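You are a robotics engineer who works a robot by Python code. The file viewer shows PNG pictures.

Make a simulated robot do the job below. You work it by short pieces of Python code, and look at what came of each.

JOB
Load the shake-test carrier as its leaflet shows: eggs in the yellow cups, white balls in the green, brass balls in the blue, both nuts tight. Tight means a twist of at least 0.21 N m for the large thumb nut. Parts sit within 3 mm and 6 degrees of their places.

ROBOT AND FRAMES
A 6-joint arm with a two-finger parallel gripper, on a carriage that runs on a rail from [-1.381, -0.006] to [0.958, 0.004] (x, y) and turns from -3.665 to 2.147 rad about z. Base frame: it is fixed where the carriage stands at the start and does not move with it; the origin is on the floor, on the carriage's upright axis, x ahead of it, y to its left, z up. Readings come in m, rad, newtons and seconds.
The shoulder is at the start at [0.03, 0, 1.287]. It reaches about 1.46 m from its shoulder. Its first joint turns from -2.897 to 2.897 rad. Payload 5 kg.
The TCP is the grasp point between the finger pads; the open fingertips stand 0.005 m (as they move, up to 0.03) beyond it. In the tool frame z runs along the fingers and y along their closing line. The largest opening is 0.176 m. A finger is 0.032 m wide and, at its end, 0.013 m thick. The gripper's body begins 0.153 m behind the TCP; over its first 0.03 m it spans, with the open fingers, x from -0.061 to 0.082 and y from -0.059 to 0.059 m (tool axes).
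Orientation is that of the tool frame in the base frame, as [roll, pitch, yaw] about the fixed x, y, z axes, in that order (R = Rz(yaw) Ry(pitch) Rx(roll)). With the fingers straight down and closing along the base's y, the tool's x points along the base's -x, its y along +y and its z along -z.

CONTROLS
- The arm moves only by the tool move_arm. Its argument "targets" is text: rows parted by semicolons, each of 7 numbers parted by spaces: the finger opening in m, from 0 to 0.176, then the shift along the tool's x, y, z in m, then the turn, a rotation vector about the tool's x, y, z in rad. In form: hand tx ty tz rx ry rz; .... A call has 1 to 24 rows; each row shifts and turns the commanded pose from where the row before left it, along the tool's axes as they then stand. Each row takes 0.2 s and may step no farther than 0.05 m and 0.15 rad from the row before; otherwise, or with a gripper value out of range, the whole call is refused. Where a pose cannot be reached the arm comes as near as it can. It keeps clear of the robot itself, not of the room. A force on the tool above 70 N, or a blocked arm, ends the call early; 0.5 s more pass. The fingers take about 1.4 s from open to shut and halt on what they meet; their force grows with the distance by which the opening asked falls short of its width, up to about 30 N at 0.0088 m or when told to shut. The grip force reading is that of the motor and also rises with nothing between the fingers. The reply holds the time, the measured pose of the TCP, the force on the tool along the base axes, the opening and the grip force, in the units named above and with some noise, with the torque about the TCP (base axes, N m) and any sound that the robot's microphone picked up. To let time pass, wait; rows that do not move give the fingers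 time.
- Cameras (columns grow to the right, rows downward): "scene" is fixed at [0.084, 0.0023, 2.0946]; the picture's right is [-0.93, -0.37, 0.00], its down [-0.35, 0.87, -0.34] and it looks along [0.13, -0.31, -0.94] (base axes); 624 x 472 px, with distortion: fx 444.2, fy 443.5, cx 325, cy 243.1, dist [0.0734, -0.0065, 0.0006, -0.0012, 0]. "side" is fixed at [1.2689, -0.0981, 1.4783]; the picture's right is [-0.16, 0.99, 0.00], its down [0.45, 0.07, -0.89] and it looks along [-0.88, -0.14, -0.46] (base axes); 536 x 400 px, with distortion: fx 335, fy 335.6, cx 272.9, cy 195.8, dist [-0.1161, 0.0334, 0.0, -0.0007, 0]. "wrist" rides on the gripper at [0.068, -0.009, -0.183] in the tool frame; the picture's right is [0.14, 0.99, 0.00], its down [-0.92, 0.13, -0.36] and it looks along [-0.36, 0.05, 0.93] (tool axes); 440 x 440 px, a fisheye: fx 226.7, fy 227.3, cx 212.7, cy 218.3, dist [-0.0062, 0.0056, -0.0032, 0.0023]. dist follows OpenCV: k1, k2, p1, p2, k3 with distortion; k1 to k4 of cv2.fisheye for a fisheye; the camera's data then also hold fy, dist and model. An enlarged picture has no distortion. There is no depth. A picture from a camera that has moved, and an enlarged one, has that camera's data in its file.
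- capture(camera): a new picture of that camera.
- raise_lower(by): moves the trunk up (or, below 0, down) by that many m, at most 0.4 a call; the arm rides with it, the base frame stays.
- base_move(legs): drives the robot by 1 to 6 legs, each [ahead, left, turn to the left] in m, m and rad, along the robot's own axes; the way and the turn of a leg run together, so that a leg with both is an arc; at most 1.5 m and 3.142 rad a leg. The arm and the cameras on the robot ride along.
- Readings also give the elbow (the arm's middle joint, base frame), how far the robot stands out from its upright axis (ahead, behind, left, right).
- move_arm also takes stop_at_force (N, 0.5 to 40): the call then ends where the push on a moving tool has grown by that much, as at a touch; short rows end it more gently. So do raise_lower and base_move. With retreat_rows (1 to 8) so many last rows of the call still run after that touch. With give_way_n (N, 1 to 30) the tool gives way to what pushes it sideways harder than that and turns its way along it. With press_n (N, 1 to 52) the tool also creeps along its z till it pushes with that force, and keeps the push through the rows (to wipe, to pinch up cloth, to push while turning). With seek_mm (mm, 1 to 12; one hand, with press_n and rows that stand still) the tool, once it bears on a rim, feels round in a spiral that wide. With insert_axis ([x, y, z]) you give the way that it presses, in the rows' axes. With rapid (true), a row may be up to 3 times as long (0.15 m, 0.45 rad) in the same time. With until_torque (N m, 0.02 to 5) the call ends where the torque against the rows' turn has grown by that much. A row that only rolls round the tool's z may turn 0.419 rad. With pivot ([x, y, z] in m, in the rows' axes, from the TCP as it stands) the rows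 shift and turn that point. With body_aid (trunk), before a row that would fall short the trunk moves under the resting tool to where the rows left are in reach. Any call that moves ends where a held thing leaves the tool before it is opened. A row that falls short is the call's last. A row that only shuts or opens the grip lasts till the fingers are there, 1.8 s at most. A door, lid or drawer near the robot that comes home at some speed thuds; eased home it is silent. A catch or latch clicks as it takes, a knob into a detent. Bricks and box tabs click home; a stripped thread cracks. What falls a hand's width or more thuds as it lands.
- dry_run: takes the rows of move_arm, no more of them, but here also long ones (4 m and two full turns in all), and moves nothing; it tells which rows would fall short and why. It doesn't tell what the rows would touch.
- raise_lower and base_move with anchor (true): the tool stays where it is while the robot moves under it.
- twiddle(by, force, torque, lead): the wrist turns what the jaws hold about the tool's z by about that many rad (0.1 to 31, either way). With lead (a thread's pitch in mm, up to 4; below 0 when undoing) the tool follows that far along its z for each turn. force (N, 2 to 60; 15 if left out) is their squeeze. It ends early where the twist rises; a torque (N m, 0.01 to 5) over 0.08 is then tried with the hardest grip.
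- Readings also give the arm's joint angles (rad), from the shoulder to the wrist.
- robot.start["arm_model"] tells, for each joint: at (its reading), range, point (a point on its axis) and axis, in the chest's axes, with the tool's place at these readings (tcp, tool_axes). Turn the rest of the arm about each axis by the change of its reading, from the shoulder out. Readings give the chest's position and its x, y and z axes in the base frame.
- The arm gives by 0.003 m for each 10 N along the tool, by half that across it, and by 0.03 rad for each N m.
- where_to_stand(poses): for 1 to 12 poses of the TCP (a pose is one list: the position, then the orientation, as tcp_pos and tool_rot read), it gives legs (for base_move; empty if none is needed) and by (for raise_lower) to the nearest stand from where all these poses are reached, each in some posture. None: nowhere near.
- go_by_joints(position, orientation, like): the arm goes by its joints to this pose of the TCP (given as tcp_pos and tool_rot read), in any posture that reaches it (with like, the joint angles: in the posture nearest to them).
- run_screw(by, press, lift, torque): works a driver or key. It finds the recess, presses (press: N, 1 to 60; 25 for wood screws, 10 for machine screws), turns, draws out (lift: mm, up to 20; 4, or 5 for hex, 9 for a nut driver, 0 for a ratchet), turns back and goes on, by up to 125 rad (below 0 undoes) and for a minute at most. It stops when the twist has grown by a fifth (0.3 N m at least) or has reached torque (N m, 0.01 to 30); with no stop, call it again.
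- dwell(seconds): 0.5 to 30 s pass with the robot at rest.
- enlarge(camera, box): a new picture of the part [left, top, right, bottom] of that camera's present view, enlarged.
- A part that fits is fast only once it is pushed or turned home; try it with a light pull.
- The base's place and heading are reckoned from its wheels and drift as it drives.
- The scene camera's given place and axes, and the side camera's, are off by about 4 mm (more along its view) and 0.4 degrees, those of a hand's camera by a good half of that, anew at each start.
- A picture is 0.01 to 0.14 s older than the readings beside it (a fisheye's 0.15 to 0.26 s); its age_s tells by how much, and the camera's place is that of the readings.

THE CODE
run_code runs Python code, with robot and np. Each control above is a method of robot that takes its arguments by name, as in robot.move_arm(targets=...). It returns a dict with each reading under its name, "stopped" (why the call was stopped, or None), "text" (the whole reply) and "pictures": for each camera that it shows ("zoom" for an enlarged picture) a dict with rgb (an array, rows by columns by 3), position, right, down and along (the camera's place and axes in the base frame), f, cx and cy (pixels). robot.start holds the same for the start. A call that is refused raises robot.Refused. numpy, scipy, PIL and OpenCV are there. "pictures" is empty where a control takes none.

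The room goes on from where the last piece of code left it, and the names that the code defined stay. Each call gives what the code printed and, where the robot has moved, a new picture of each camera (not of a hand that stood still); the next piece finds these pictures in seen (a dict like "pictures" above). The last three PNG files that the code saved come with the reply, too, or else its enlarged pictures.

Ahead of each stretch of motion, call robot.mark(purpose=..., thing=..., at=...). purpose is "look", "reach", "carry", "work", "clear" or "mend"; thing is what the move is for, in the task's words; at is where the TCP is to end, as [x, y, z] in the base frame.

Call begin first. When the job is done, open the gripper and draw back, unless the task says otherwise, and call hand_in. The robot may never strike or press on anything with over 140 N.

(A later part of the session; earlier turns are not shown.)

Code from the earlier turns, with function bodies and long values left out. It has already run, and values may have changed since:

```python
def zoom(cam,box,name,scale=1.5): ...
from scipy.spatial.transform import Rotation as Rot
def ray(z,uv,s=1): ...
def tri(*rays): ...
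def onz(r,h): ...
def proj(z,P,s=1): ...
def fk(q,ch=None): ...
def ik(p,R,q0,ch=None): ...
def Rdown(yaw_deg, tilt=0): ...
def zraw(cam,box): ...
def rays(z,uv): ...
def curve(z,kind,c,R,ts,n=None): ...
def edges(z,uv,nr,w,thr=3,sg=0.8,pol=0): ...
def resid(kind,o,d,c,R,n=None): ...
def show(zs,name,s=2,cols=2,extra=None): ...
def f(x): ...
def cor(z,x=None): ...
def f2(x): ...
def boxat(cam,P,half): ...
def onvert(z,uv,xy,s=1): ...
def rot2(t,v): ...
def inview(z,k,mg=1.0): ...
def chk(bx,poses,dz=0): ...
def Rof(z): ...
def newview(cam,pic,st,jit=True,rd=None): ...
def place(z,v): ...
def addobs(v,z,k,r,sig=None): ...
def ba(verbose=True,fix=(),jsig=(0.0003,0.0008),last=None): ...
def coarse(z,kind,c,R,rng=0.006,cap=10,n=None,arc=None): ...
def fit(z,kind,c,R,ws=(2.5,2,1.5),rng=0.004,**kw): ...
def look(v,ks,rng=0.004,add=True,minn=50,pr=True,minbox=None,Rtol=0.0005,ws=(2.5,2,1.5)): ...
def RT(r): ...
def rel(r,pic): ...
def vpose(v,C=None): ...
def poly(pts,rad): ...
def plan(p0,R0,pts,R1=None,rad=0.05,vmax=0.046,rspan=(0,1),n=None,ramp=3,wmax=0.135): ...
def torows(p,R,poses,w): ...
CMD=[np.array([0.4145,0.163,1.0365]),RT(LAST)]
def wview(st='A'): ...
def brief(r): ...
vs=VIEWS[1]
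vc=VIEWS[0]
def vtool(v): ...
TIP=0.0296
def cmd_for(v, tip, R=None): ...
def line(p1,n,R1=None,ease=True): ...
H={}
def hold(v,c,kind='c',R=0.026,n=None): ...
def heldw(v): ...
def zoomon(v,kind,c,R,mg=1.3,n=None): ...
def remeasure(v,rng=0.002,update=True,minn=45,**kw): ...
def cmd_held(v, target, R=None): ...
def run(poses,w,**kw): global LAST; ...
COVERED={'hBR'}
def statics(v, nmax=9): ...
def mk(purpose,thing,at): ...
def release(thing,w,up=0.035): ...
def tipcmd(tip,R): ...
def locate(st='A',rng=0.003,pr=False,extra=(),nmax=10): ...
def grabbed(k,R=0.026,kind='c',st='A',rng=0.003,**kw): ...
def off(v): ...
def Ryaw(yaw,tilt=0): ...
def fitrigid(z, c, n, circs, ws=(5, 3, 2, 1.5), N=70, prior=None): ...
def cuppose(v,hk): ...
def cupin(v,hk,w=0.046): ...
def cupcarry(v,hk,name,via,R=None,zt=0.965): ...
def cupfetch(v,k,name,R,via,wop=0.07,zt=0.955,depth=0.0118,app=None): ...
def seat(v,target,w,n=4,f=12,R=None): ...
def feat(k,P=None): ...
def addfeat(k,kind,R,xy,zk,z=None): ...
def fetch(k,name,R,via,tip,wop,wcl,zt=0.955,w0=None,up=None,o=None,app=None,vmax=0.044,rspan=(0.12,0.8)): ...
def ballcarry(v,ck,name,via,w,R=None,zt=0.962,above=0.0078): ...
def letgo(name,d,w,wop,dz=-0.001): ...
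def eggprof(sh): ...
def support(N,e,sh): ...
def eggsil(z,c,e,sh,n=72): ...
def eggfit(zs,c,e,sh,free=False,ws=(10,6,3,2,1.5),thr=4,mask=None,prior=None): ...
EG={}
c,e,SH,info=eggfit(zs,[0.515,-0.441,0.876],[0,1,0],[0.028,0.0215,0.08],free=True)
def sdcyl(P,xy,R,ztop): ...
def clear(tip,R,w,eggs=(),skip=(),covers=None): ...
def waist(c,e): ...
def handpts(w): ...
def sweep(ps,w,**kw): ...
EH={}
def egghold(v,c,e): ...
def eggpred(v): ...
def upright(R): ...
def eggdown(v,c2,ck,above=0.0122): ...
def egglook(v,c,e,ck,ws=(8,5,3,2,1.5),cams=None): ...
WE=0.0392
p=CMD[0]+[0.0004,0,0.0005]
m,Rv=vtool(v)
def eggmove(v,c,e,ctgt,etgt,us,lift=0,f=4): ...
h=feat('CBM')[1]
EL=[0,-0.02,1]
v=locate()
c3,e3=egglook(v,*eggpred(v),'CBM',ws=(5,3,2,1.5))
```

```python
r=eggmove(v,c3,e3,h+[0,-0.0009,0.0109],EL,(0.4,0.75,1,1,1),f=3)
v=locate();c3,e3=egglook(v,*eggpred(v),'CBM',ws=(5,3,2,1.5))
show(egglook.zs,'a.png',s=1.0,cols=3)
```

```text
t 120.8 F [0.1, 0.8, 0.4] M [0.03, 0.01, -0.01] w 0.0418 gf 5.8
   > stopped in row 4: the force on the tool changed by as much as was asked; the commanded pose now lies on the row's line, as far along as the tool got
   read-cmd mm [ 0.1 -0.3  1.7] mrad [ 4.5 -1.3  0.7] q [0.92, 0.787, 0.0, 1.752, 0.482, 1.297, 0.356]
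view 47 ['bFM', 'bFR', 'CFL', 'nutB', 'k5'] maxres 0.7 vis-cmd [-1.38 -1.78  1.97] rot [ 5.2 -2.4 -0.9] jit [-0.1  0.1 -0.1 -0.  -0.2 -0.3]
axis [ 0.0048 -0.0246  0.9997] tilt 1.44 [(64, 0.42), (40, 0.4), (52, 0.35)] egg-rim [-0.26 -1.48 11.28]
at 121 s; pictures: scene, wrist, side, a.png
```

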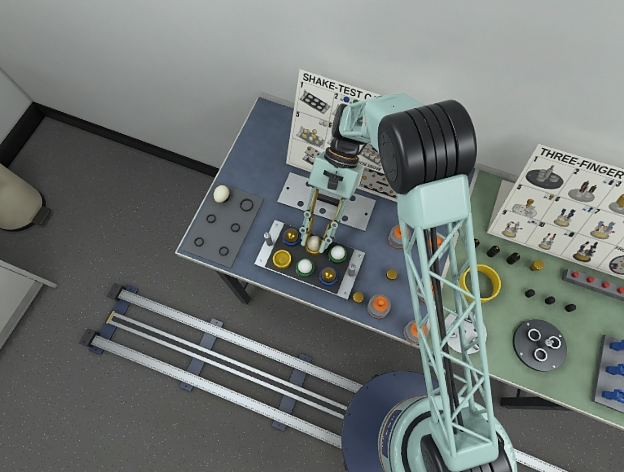

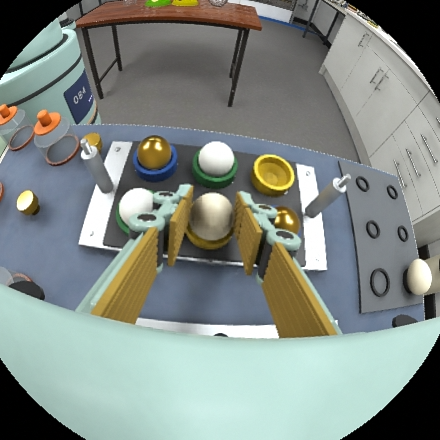

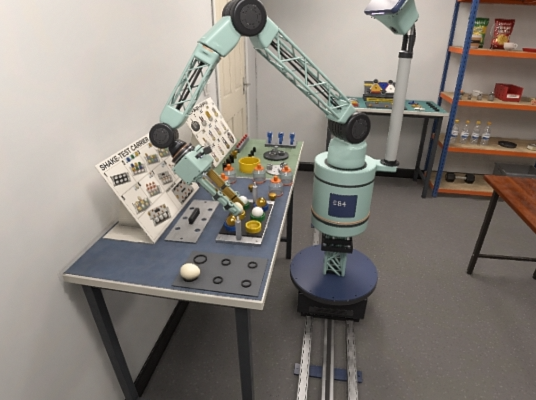

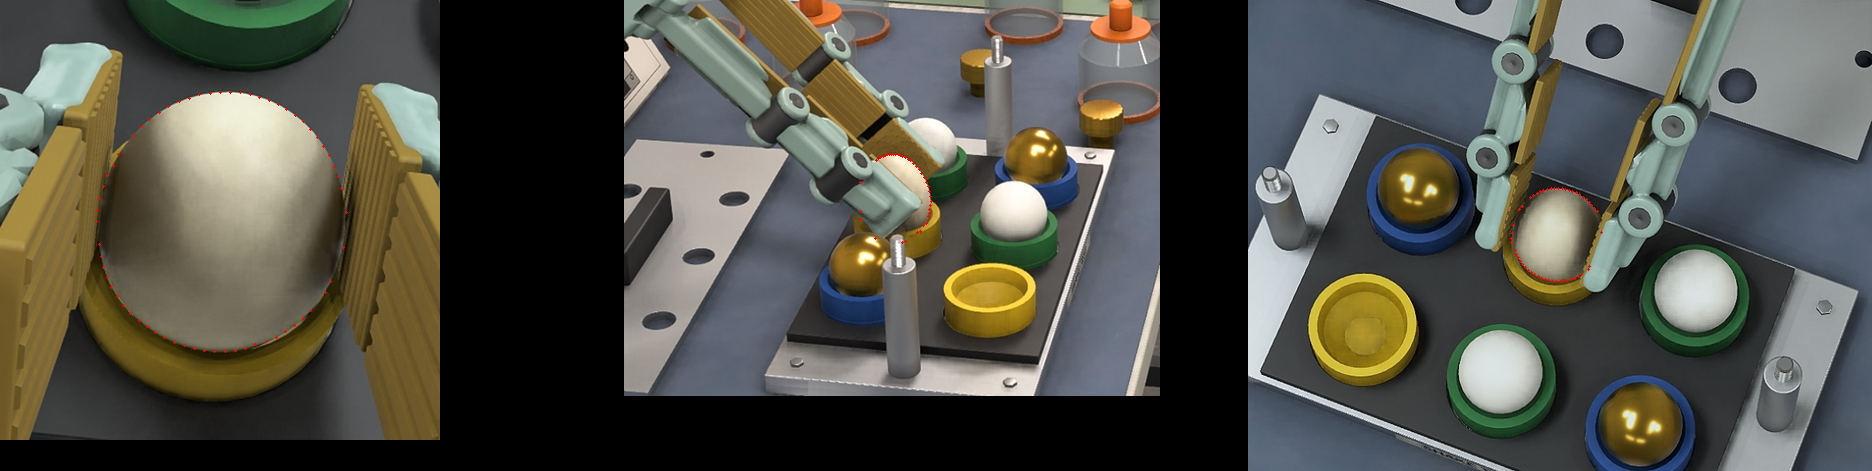

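```python
mk('clear','egg',CMD[0]+[0,0,0.05])
r=run([(CMD[0].copy(),CMD[1].copy())]*3,0.05);H.clear()
v=locate();c3,e3=egglook(v,c3,e3,'CBM')
show(egglook.zs,'a.png',s=1.0,cols=3)
```

```text
t 121.8 F [0.0, 0.0, 0.1] M [0.05, 0.0, 0.01] w 0.0507 gf 0.0
   > mean force: [0.08, 0.13, 0.07]
   read-cmd mm [ 0.1 -0.3  1.7] mrad [ 4.5 -1.3  0.7] q [0.92, 0.787, 0.0, 1.752, 0.482, 1.297, 0.356]
view 48 ['bFM', 'bFR', 'CFL', 'nutB', 'k5'] maxres 0.7 vis-cmd [-1.38 -1.73  1.79] rot [ 5.3 -2.3 -0.8] jit [-0.   0.2 -0.1  0.  -0.1 -0.2]
axis [ 0.0245 -0.0628  0.9977] tilt 3.86 [(69, 0.34), (49, 0.4), (67, 0.28)] egg-rim [ 0.32 -2.24 11.15]
at 122 s; pictures: scene, wrist, side, a.png
```

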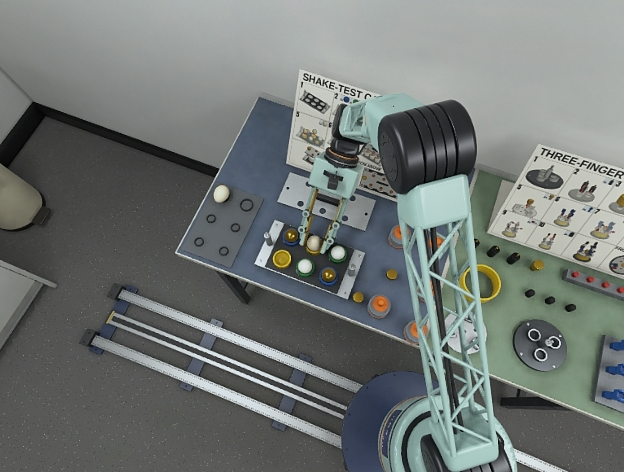

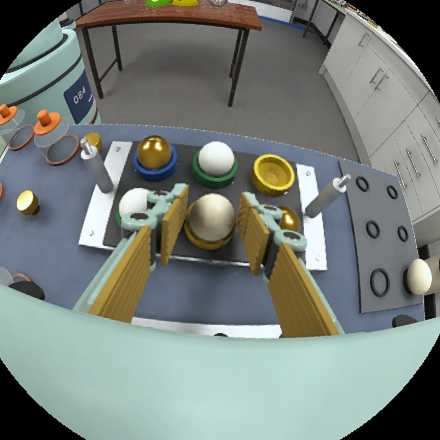

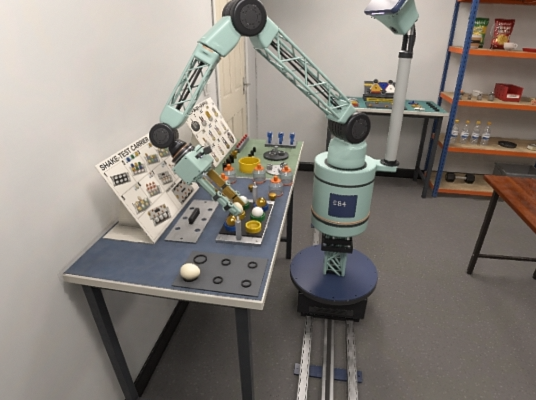

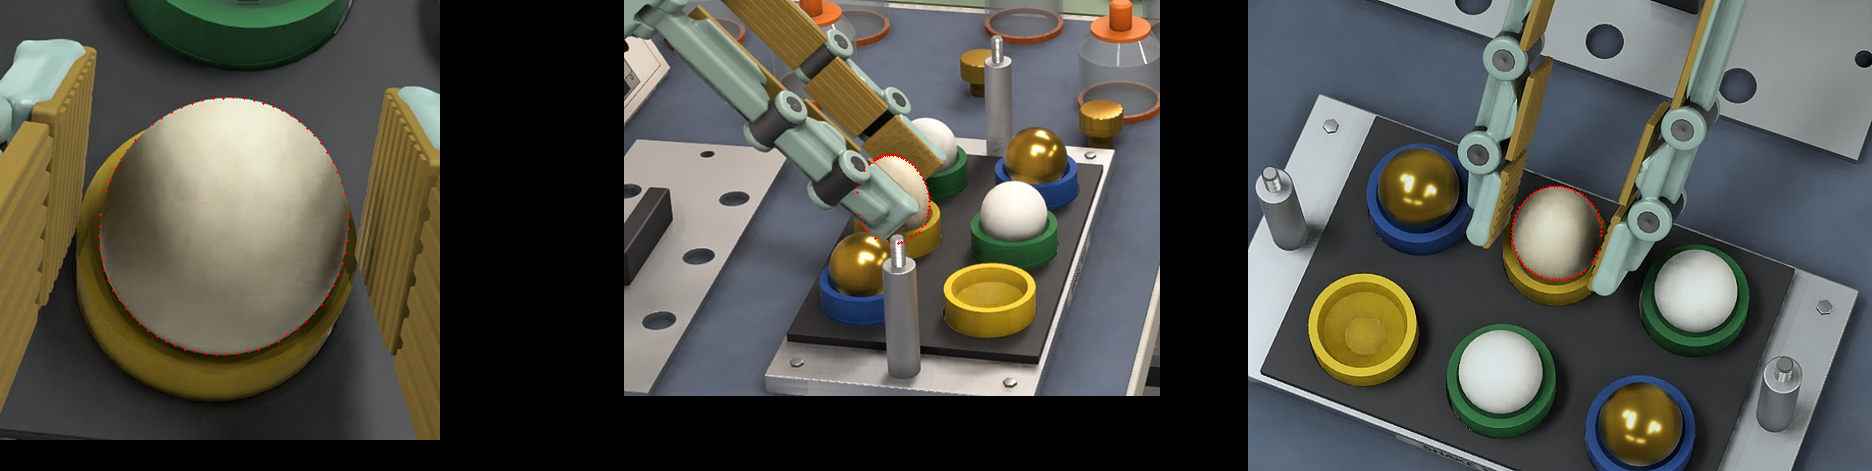

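```python
EBM=(c3.copy(),e3.copy())
AL=37;LOC=np.array([-0.0107,0,-0.0038]);Rpick=Rdown(90.3,AL)
for yaw in (80,78,76,74):
    Rp=Rdown(yaw,AL-90);tip=feat('CFL')[1]+[0,-0.001,0.008]-Rp@LOC;print(yaw,clear(tip,Rp,0.0495,eggs=[c3]))
OFF=np.array([-0.0018,-0.001,0.001])
tip=waist(*EG['egg1'])-Rpick@LOC;tgt=tipcmd(tip,Rpick)-OFF
pre=tgt-Rpick[:,2]*0.025
ps=plan(*CMD,[CMD[0]+[0,-0.012,0.055],[0.33,-0.44,0.975],[0.46,-0.43,0.965],tgt-Rpick[:,2]*0.08,pre],Rpick,rad=0.035,vmax=0.042,rspan=(0.1,0.88),ramp=4)
sweep(ps,0.056);print(len(ps))
print(robot.dry_run(targets=torows(*CMD,ps,0.058))['text'])
mk('reach','egg',tgt)
r=run(ps+[ps[-1]]*2,[0.05]*4+[0.058]*(len(ps)-2))
v=wview();ze=zoomon(v,'s',EG['egg1'][0],0.03,1.25)
c,e,_,info=eggfit([ze],*EG['egg1'],SH,ws=(20,10,6,3,2));print((c-EG['egg1'][0])*1000,e,info,'off',off(v)*1000)
c3,e3=egglook(v,*EBM,'CBM',cams=(vs,vc))
show([ze]+egglook.zs,'a.png',s=1.0,cols=3)
```

```text
80 [(1.5, 'cupFL'), (3.2, 'postL'), (8.2, 'cupFM'), (9.2, 'ballFM')]
78 [(1.5, 'cupFL'), (4.0, 'postL'), (7.5, 'ballFM'), (8.6, 'cupFM')]
76 [(1.5, 'cupFL'), (4.7, 'postL'), (5.8, 'ballFM'), (9.0, 'cupFM')]
74 [(1.5, 'cupFL'), (4.2, 'ballFM'), (5.4, 'postL'), (9.3, 'cupFM')]
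sweep [(6.4, 'cupBM'), (12.1, 'ballBR'), (23.0, 'ballBL'), (34.2, 'ballBL'), (41.5, 'ballBL'), (48.4, 'ballBL'), (49.2, 'ballBL'), (43.2, 'ballBL'), (41.2, 'ballBL'), (48.6, 'ballBL'), (53.6, 'postL'), (52.1, 'postL'), (56.2, 'postL'), (67.6, 'postL'), (70.7, 'table'), (68.9, 'table'), (63.6, 'table'), (48.0, 'table'), (34.9, 'table'), (26.3, 'table'), (22.0, 'table')]
q end [ 0.25  0.81  1.63 -0.96  0.79  2.05] max step [0.07 0.04 0.03 0.19 0.1  0.22] min j6 0.69
21
every row is in reach
t 126.6 F [-0.2, -0.4, -0.1] M [0.01, 0.0, 0.01] w 0.0582 gf 0.1
   > mean force: [-0.22, -0.22, -0.21]
   read-cmd mm [-0.8  1.1  2.4] mrad [ 1.8 -1.3  2.9] q [0.243, 0.803, 0.0, 1.634, -0.963, 0.785, 2.053]
[-0.1507  0.7317  0.8669] [-0.0068  1.     -0.002 ] [(72, 0.09)] off [-2.0091  1.4057  2.2264]
axis [ 0.0297 -0.0381  0.9988] tilt 2.77 [(15, 0.53), (72, 0.18)] egg-rim [ 0.66 -2.94  9.41]
at 127 s; pictures: scene, wrist, side, a.png
```

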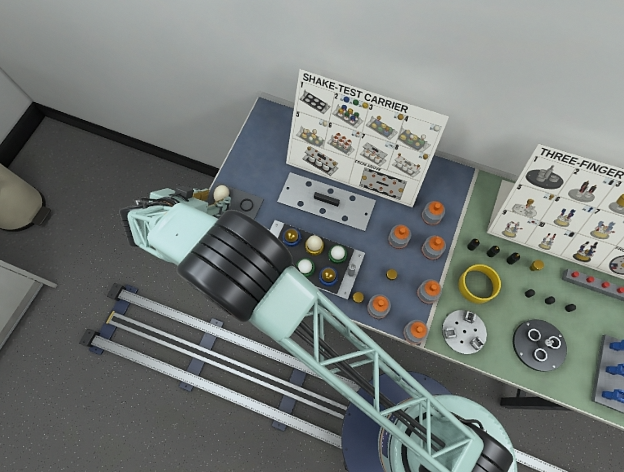

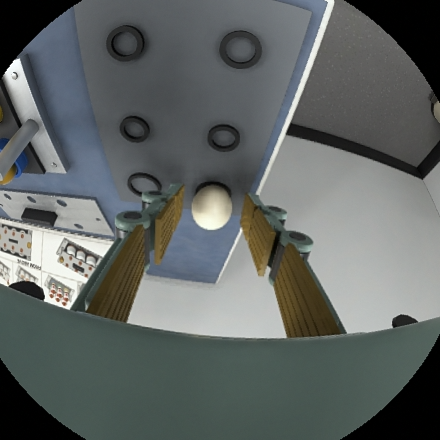

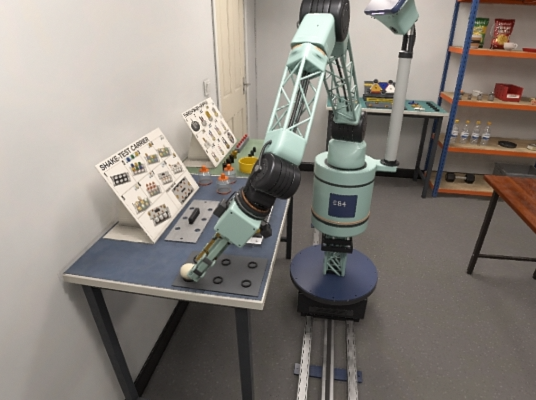

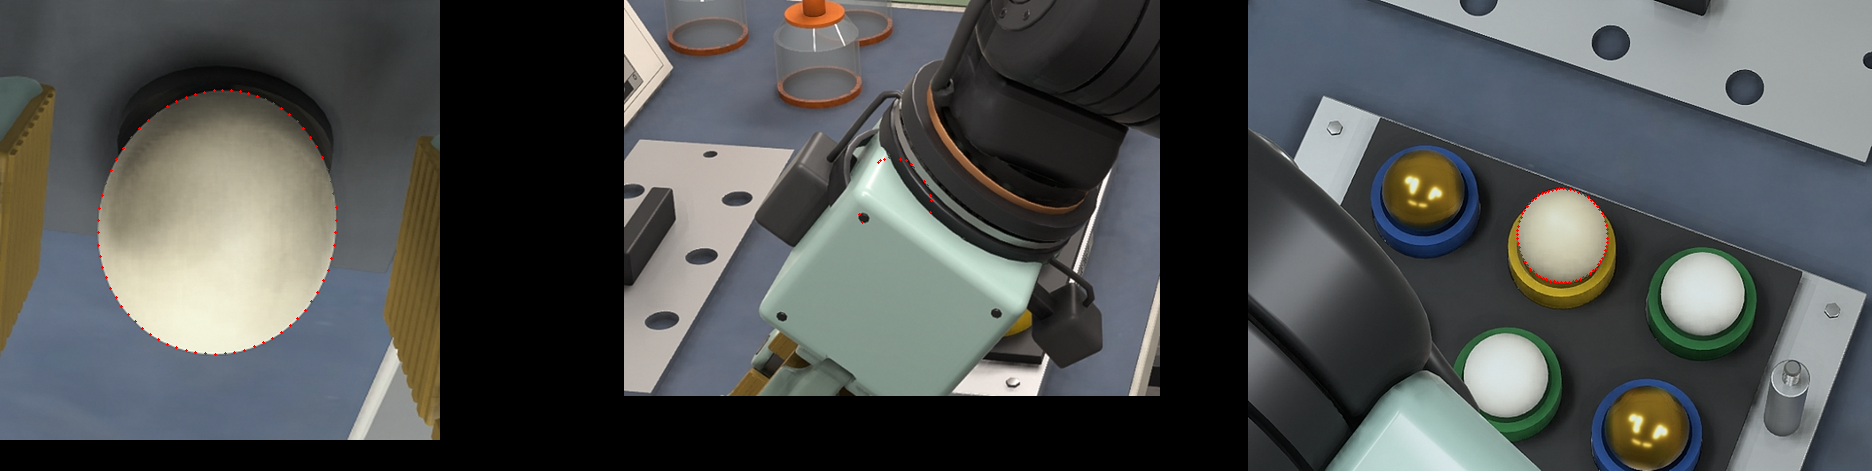

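```python
m,Rv=vtool(v);tip=waist(c,e)-Rv@LOC;tgt=cmd_for(v,tip);print(tip,c)
ps=line(tgt,4)
r=run(ps,0.058,stop_at_force=6)
assert not r['stopped']
r=run([ps[-1]]*2,WE)
v=wview();ze=zoomon(v,'s',c,0.03,1.25)
c2,e2,_,info=eggfit([ze],c,e,SH,ws=(20,10,6,3,2));m,Rv=vtool(v);print('waist in tool',Rv.T@(waist(c2,e2)-m)*1000,'axis',e2,info)
show([ze,zoomon(vs,'s',c,0.04)],'a.png',s=1.5)
```

```text
[ 0.5953 -0.4369  0.8669] [ 0.5953 -0.4403  0.8764]
t 128.1 F [-0.1, -1.5, -0.6] M [0.02, 0.0, 0.0] w 0.0582 gf 0.0
   read-cmd mm [-0.   0.8  3.4] mrad [1.8 0.5 1.6] q [0.262, 0.831, 0.0, 1.625, -0.984, 0.766, 2.063]
t 129.1 F [-0.5, -0.9, -0.7] M [0.02, 0.02, 0.0] w 0.0421 gf 5.8
   > mean force: [0.0, -0.28, -0.06]
   read-cmd mm [-0.1  0.8  3.3] mrad [1.8 0.5 1.6] q [0.262, 0.831, 0.0, 1.625, -0.986, 0.766, 2.065]
waist in tool [-10.1085  -0.2077  -2.6636] axis [-0.0067  1.     -0.0011] [(64, 0.22)]
at 129 s; pictures: scene, wrist, side, a.png
```

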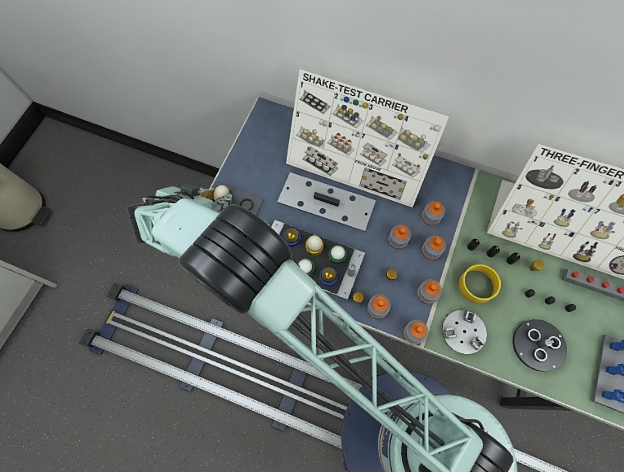

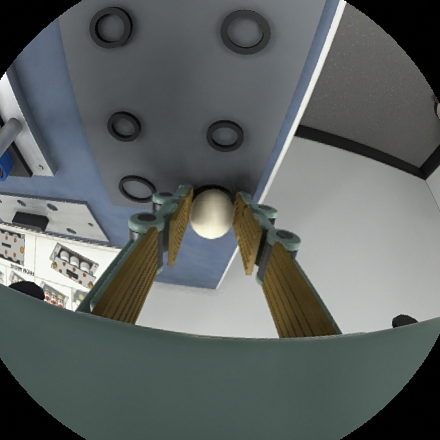

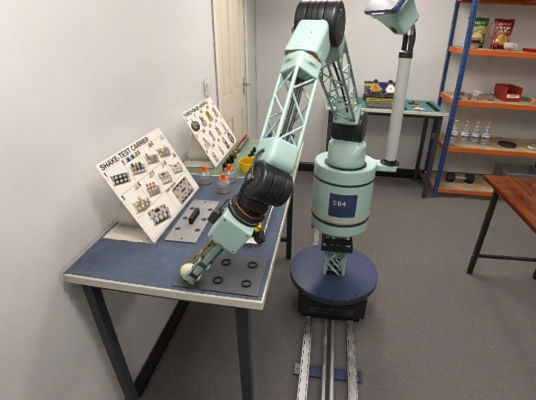

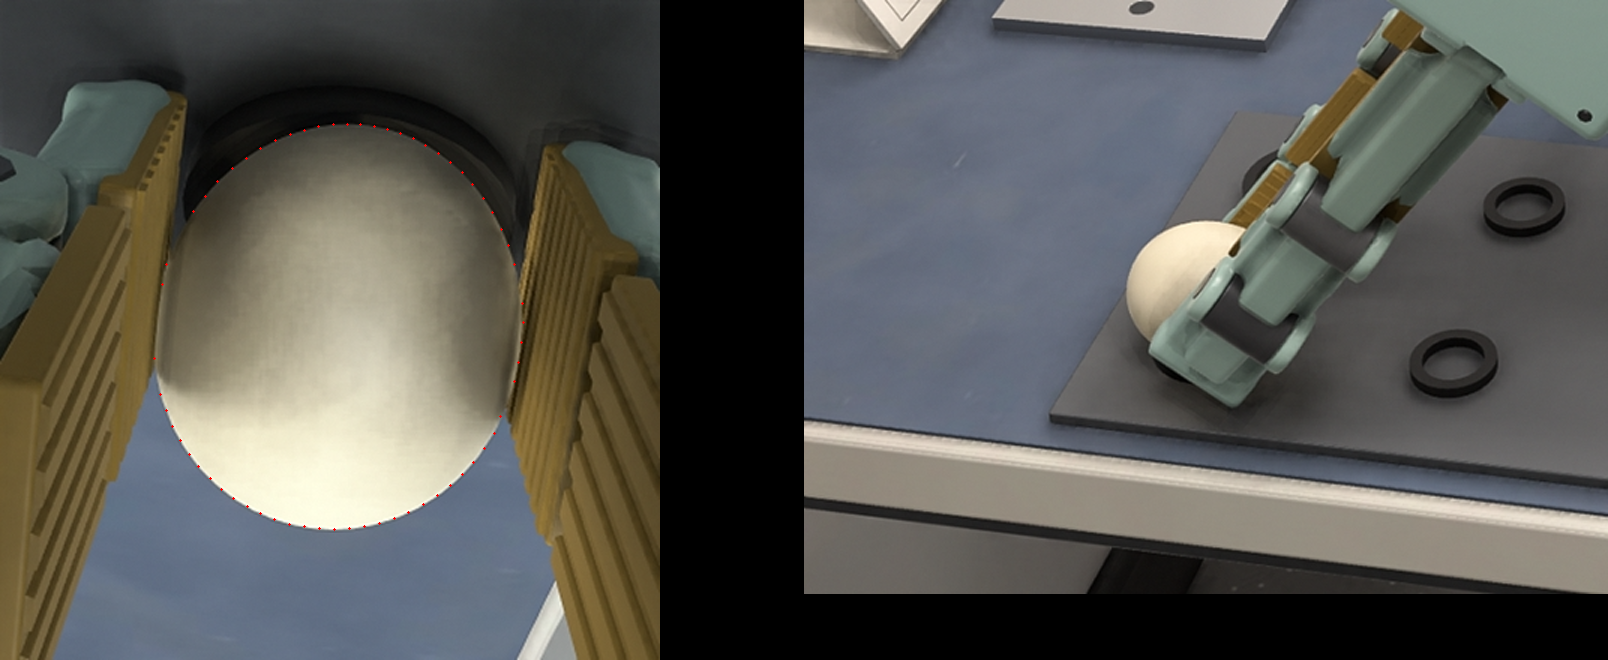

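```python
egghold(v,c2,e2);H.update(tmp=1)
Rp=upright(Rdown(76.5,AL-90));h=feat('CFL')[1];OFF=np.array([-0.0015,-0.0017,0.0018])
tgt=tipcmd(h+[0,0,0.011+0.014]-Rp@EH['ct'],Rp)-OFF
ps=plan(*CMD,[CMD[0]+[0,0,0.075],[0.47,-0.33,0.985],[0.37,-0.325,0.985],np.r_[tgt[:2],tgt[2]+0.045],tgt],Rp,rad=0.035,vmax=0.036,rspan=(0.08,0.88),ramp=4,wmax=0.135)
sweep(ps,0.043,eggs=[EBM[0]]);print(len(ps))
print([np.round(p+R[:,2]*TIP+R@EH['ct'],3).tolist() for p,R in ps[1::2]])
print(robot.dry_run(targets=torows(*CMD,ps[:24],WE))['text'])
```

```text
sweep [(7.8, 'table'), (18.2, 'table'), (33.9, 'table'), (54.3, 'table'), (71.7, 'table'), (80.4, 'table'), (83.7, 'table'), (87.4, 'table'), (79.3, 'postL'), (64.4, 'postL'), (49.0, 'postL'), (35.3, 'postL'), (26.6, 'postL'), (26.4, 'postL'), (31.4, 'postL'), (25.2, 'postL'), (21.0, 'postL'), (15.1, 'postL'), (12.6, 'postL'), (9.5, 'postL'), (8.1, 'postL'), (7.8, 'postL')]
q end [0.87 0.79 1.81 0.73 1.3  0.44] max step [0.05 0.04 0.02 0.18 0.08 0.15] min j6 0.76
22
[[0.597, -0.442, 0.889], [0.596, -0.44, 0.924], [0.573, -0.42, 0.947], [0.539, -0.391, 0.95], [0.506, -0.361, 0.953], [0.47, -0.334, 0.957], [0.43, -0.321, 0.96], [0.389, -0.314, 0.961], [0.351, -0.315, 0.952], [0.343, -0.316, 0.921], [0.343, -0.316, 0.907]]
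every row is in reach
at 129 s; pictures: scene, wrist, side
```

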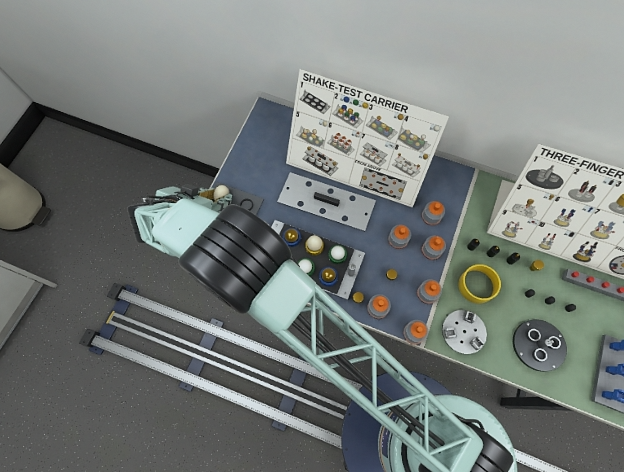

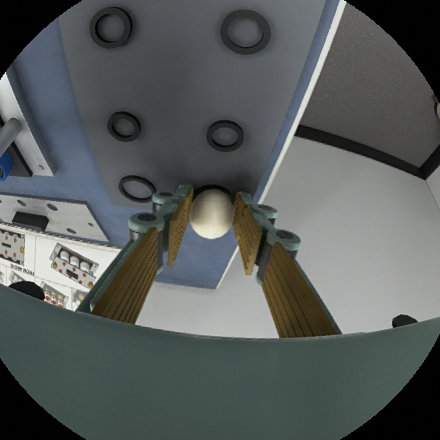

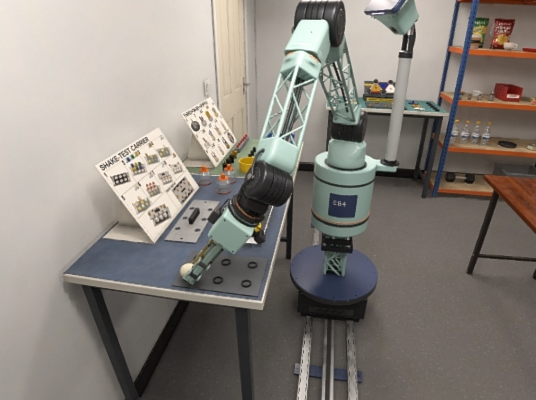

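```python
mk('carry','egg',tgt-[0,0,0.014])
r=run(ps+[ps[-1]]*2,WE);COVERED.add('CFL')
v=locate(pr=True)
c3,e3=egglook(v,*eggpred(v),'CFL',ws=(12,6,3,2,1.5));egghold(v,c3,e3);m,Rv=vtool(v);print('waist',Rv.T@(waist(c3,e3)-m)*1000)
for z in egglook.zs:
    r1=fit(z,*feat('CFL'),rng=0.001,freeR=False)
    if r1: print(z['cam'],(r1['c']-feat('CFL')[1])*1000,r1['n'])
show(egglook.zs,'a.png',s=1.0,cols=3)
```

```text
t 134.0 F [0.0, -0.1, -1.7] M [0.1, -0.02, 0.05] w 0.0421 gf 6.0
   > mean force: [0.18, 0.18, -0.94]
   read-cmd mm [0.8 0.3 1.7] mrad [ 2.  -2.3 -0.1] q [0.873, 0.792, 0.0, 1.82, 0.737, 1.293, 0.431]
wrist bBL [ 0.88 -0.23] R 19.92 85 0.3 
wrist bFR [ 1.44 -0.65] R 19.82 77 0.28 
wrist nutB [ 2.09 -0.93] R 14.14 74 0.31 
view 51 ['bBL', 'bFR', 'nutB'] maxres 0.4 vis-cmd [-1.79 -1.58  2.44] rot [ 3.5 -3.3 -1. ] jit [-0.7 -0.   1.   0.1  0.4 -0.1]
axis [0.0073 0.0105 0.9999] tilt 0.73 [(68, 0.28), (49, 0.64), (53, 0.44)] egg-rim [-0.23  0.34 25.18]
waist [-10.3843  -0.2166  -2.1956]
wrist [0.1797 0.3233 0.    ] 47
side [-0.2455  0.0268  0.    ] 67
scene [ 0.0382 -0.0872  0.    ] 57
at 134 s; pictures: scene, wrist, side, a.png
```

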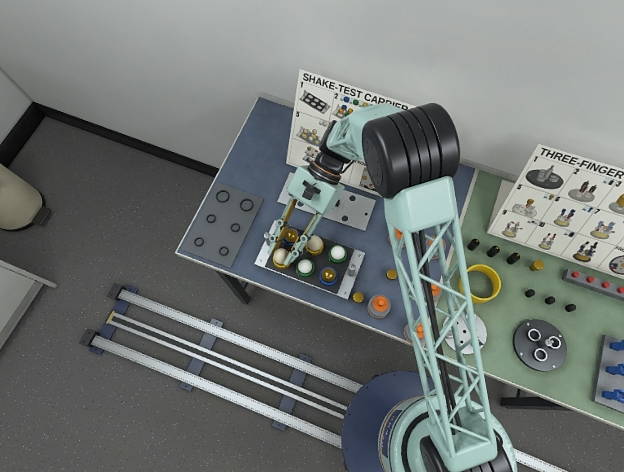

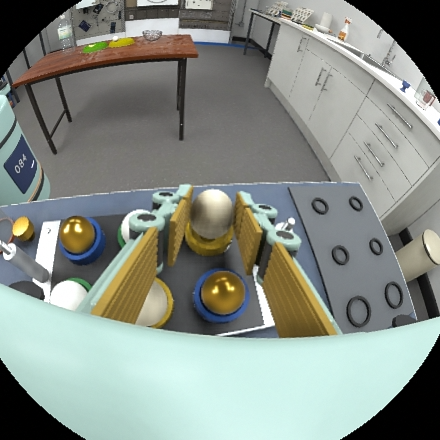

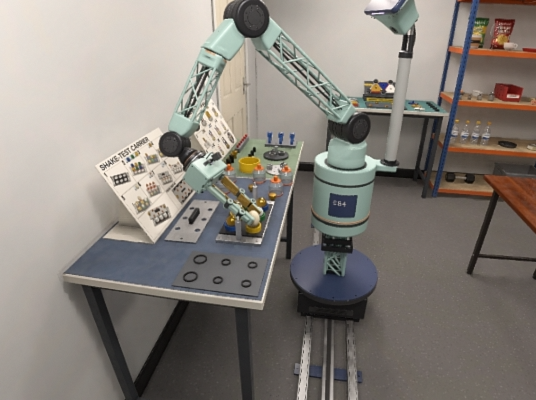

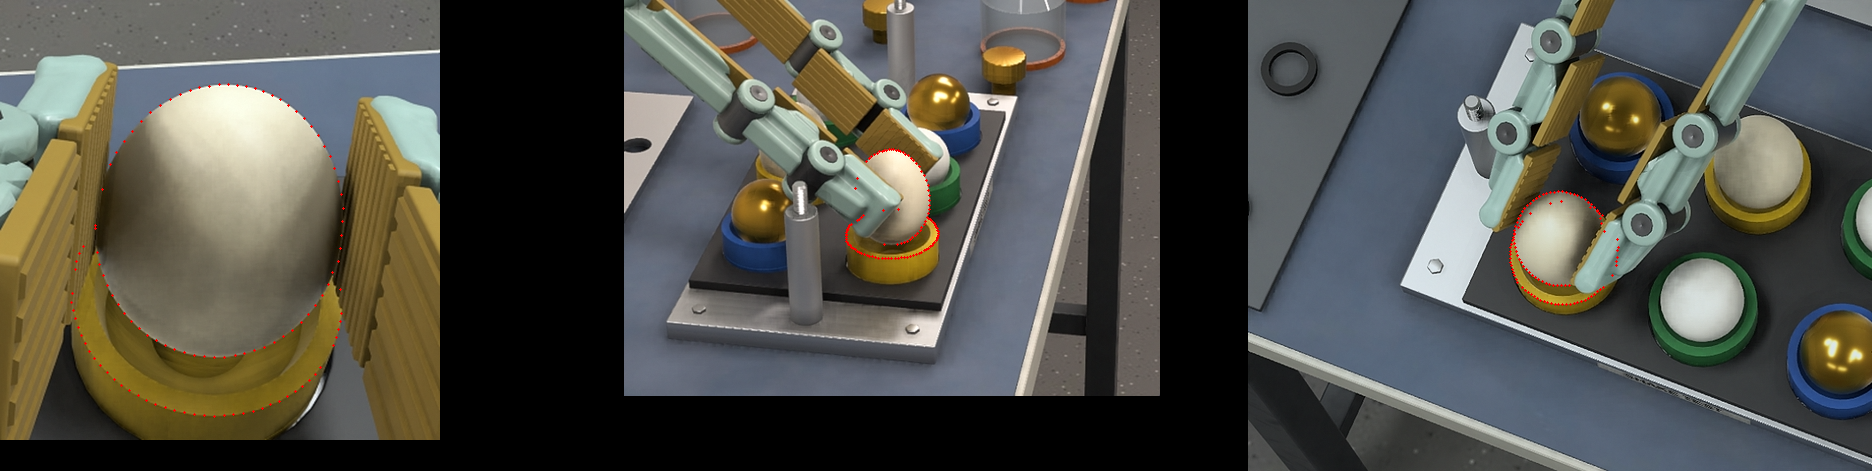

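```python
h=feat('CFL')[1]
r=eggmove(v,c3,e3,h+[0.0003,-0.0009,0.0108],[0.005,-0.012,1],(0.25,0.55,0.78,0.92,1,1,1),f=3)
v=locate();c3,e3=egglook(v,*eggpred(v),'CFL',ws=(5,3,2,1.5))
show(egglook.zs,'a.png',s=1.0,cols=3)
```

```text
t 135.9 F [0.2, -0.1, 1.4] M [-0.01, 0.01, 0.03] w 0.0421 gf 5.7
   > mean force: [-0.22, 0.91, 1.32]
   > stopped in row 7: the force on the tool changed by as much as was asked; the commanded pose now lies on the row's line, as far along as the tool got
   read-cmd mm [ 0.1 -1.2  2.8] mrad [-4.5 -1.9  0.6] q [0.876, 0.819, 0.0, 1.813, 0.744, 1.297, 0.417]
view 52 ['bBL', 'bFR', 'nutB'] maxres 0.6 vis-cmd [-1.92 -1.86  2.24] rot [-2.9 -2.2  0.8] jit [ 0.1 -0.1 -0.7 -0.1 -0.3 -0.2]
axis [-0.0007 -0.033   0.9995] tilt 1.89 [(52, 0.34), (38, 0.33), (55, 0.29)] egg-rim [ 0.04 -1.61 11.14]
at 136 s; pictures: scene, wrist, side, a.png
```

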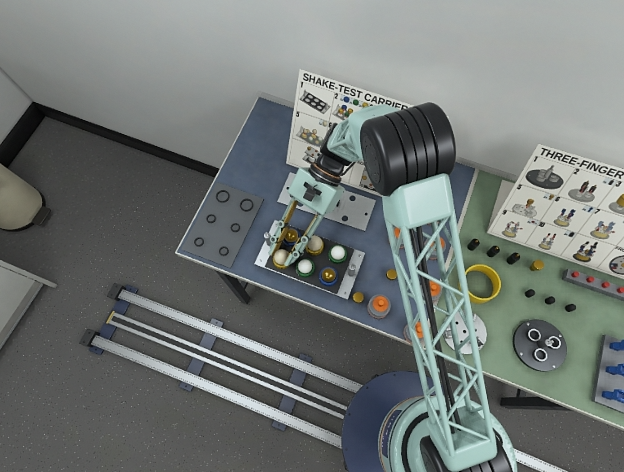

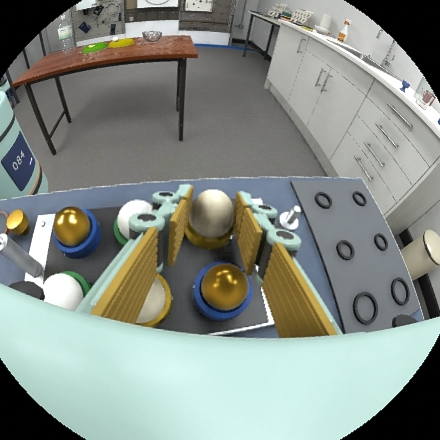

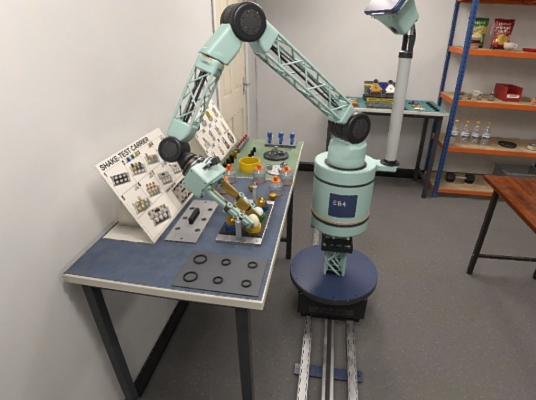

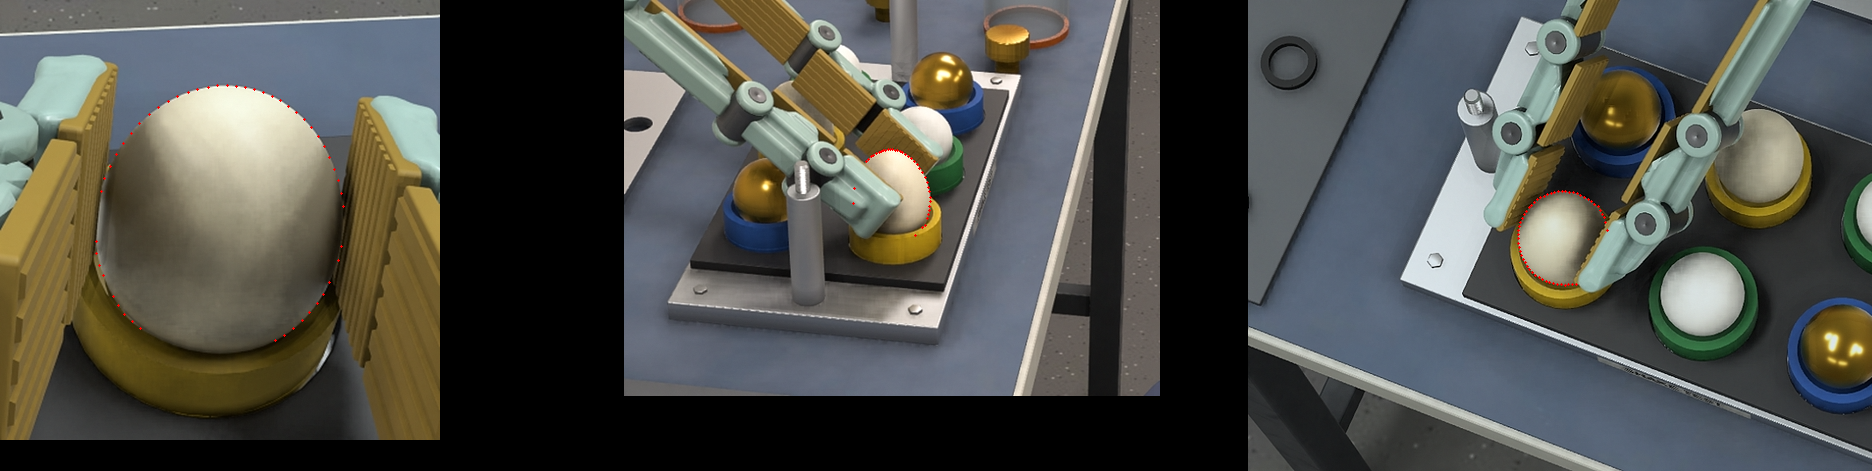

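```python
mk('clear','egg',CMD[0]+[0,0,0.06])
r=run([(CMD[0].copy(),CMD[1].copy())]*3,0.0495);H.clear()
v=locate();c3,e3=egglook(v,c3,e3,'CFL');EFL=(c3.copy(),e3.copy())
show(egglook.zs,'a.png',s=1.0,cols=3)
```

```text
t 137.1 F [0.5, 0.4, 0.0] M [-0.03, 0.0, -0.02] w 0.0495 gf 0.1
   > mean force: [-0.25, -0.3, -0.07]
   read-cmd mm [ 0.1 -1.2  2.8] mrad [-4.5 -1.9  0.6] q [0.876, 0.819, 0.0, 1.813, 0.744, 1.297, 0.417]
view 53 ['bBL', 'bFR', 'nutB'] maxres 0.5 vis-cmd [-2.02 -1.76  2.13] rot [-2.9 -2.2  0.9] jit [-0.   0.1 -0.8 -0.1 -0.3 -0.1]
axis [-0.0106 -0.0646  0.9979] tilt 3.75 [(56, 0.35), (41, 0.26), (58, 0.19)] egg-rim [-0.25 -2.42 11.1 ]
at 137 s; pictures: scene, wrist, side, a.png
```

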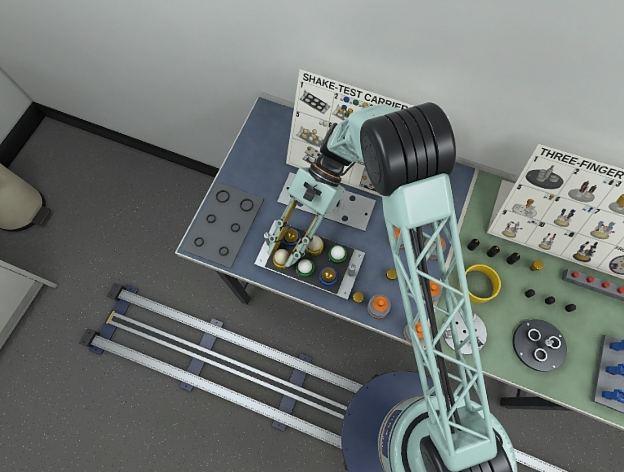

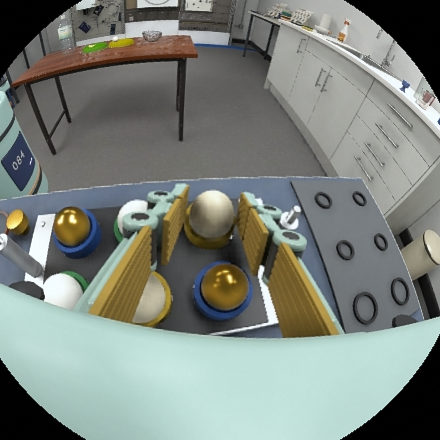

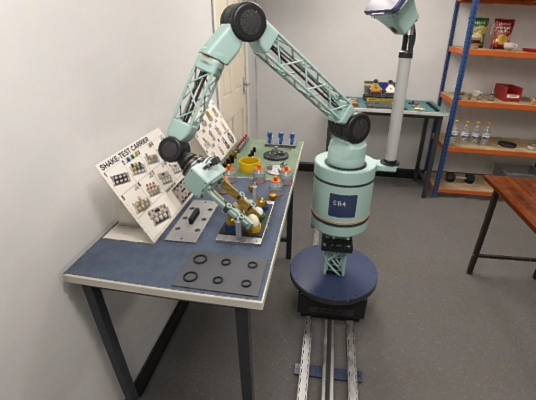

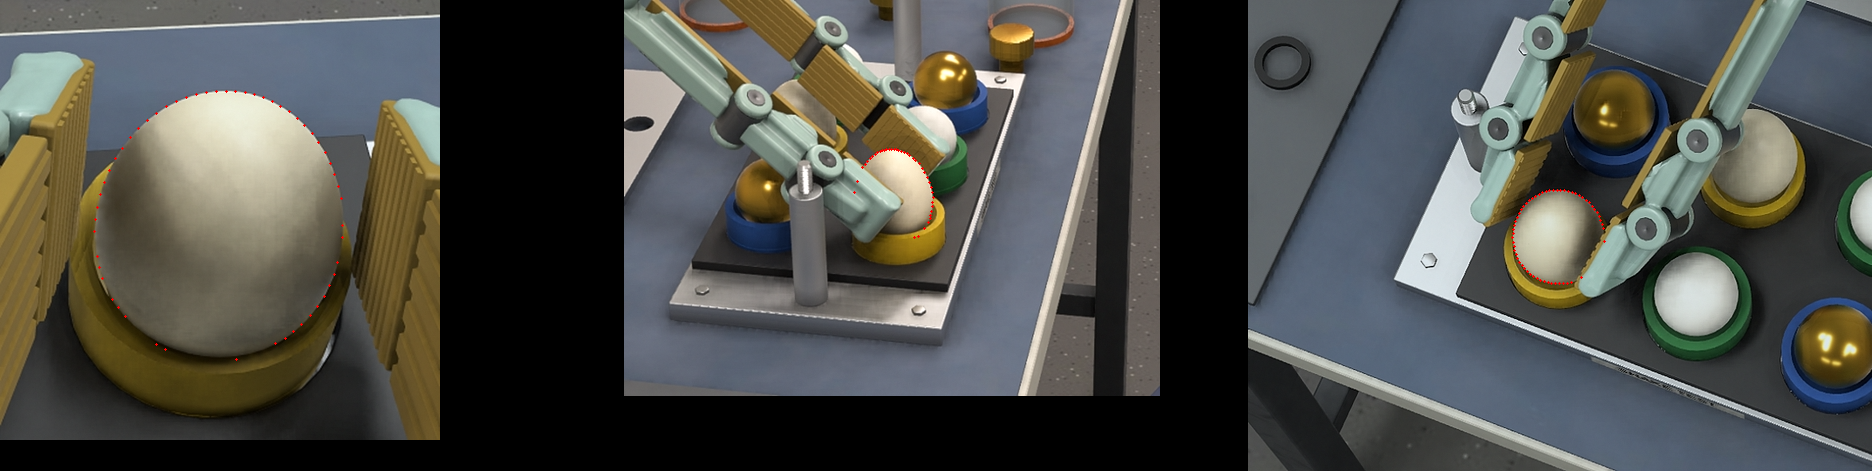

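```python
k2=feat('k2')[1];R90=Rdown(90)
tgt=np.array([k2[0]+0.31,k2[1],1.0])-OFF
ps=plan(*CMD,[CMD[0]+[-0.003,-0.012,0.075],tgt],R90,rad=0.04,vmax=0.036,rspan=(0.15,1),ramp=3)
sweep(ps,0.0495,eggs=[EBM[0]]);print(len(ps))
mk('reach','cover',[k2[0],k2[1],0.942])
r=run(ps,[0.0495]*6+[0.034]*(len(ps)-6))
t0=np.array(r['tcp_pos'])
r=robot.base_move(legs=[[-0.31,0,0]]);LAST=r;print(r['text'])
CMD[0]=CMD[0]+[-0.31,0,0]
```

```text
sweep [(3.8, 'postL'), (6.0, 'postL'), (13.1, 'postL'), (17.9, 'postL'), (22.1, 'postL'), (33.3, 'postL'), (43.2, 'postL'), (59.3, 'postL'), (69.3, 'egg0'), (81.4, 'egg0'), (94.2, 'handle'), (91.8, 'handle'), (91.3, 'handle')]
q end [0.72 0.57 1.72 0.   0.85 0.85] max step [0.03 0.05 0.02 0.1  0.08 0.06] min j6 0.85
13
t 140.1 F [0.5, -1.1, 0.0] M [-0.02, -0.02, -0.03] w 0.0339 gf 0.1
   read-cmd mm [-0.2  1.3  4.8] mrad [ 4.  -4.6  2.2] q [0.723, 0.564, 0.0, 1.73, 0.007, 0.845, 0.841]
time_s: 142.4
tcp_pos: [0.0481, -0.5128, 1.001]
tool_rot: [3.137, 0.001, 1.568]
force: [0.1, -0.3, -1.4]
moment: [0.02, -0.01, 0.03]
gripper_width: 0.0339
gripper_force: 0.2
joint angles: [0.721, 0.564, 0.0, 1.733, 0.003, 0.841, 0.845]
elbow: [-0.2413, -0.2604, 1.6088]
trunk travel left (down, up): [-0.054, 0.296]
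robot x, y, heading: [-0.5597, -0.0048, -0.008]
stands out: [1.748, 1.055, 0.296, 0.577]
chest position: [-0.5576, -0.0025, 1.0874]
chest axes: [[1.0, -0.0042, 0.0], [0.0042, 1.0, 0.0], [0.0, 0.0, 1.0]]
at 142 s; pictures: scene, wrist, side
```

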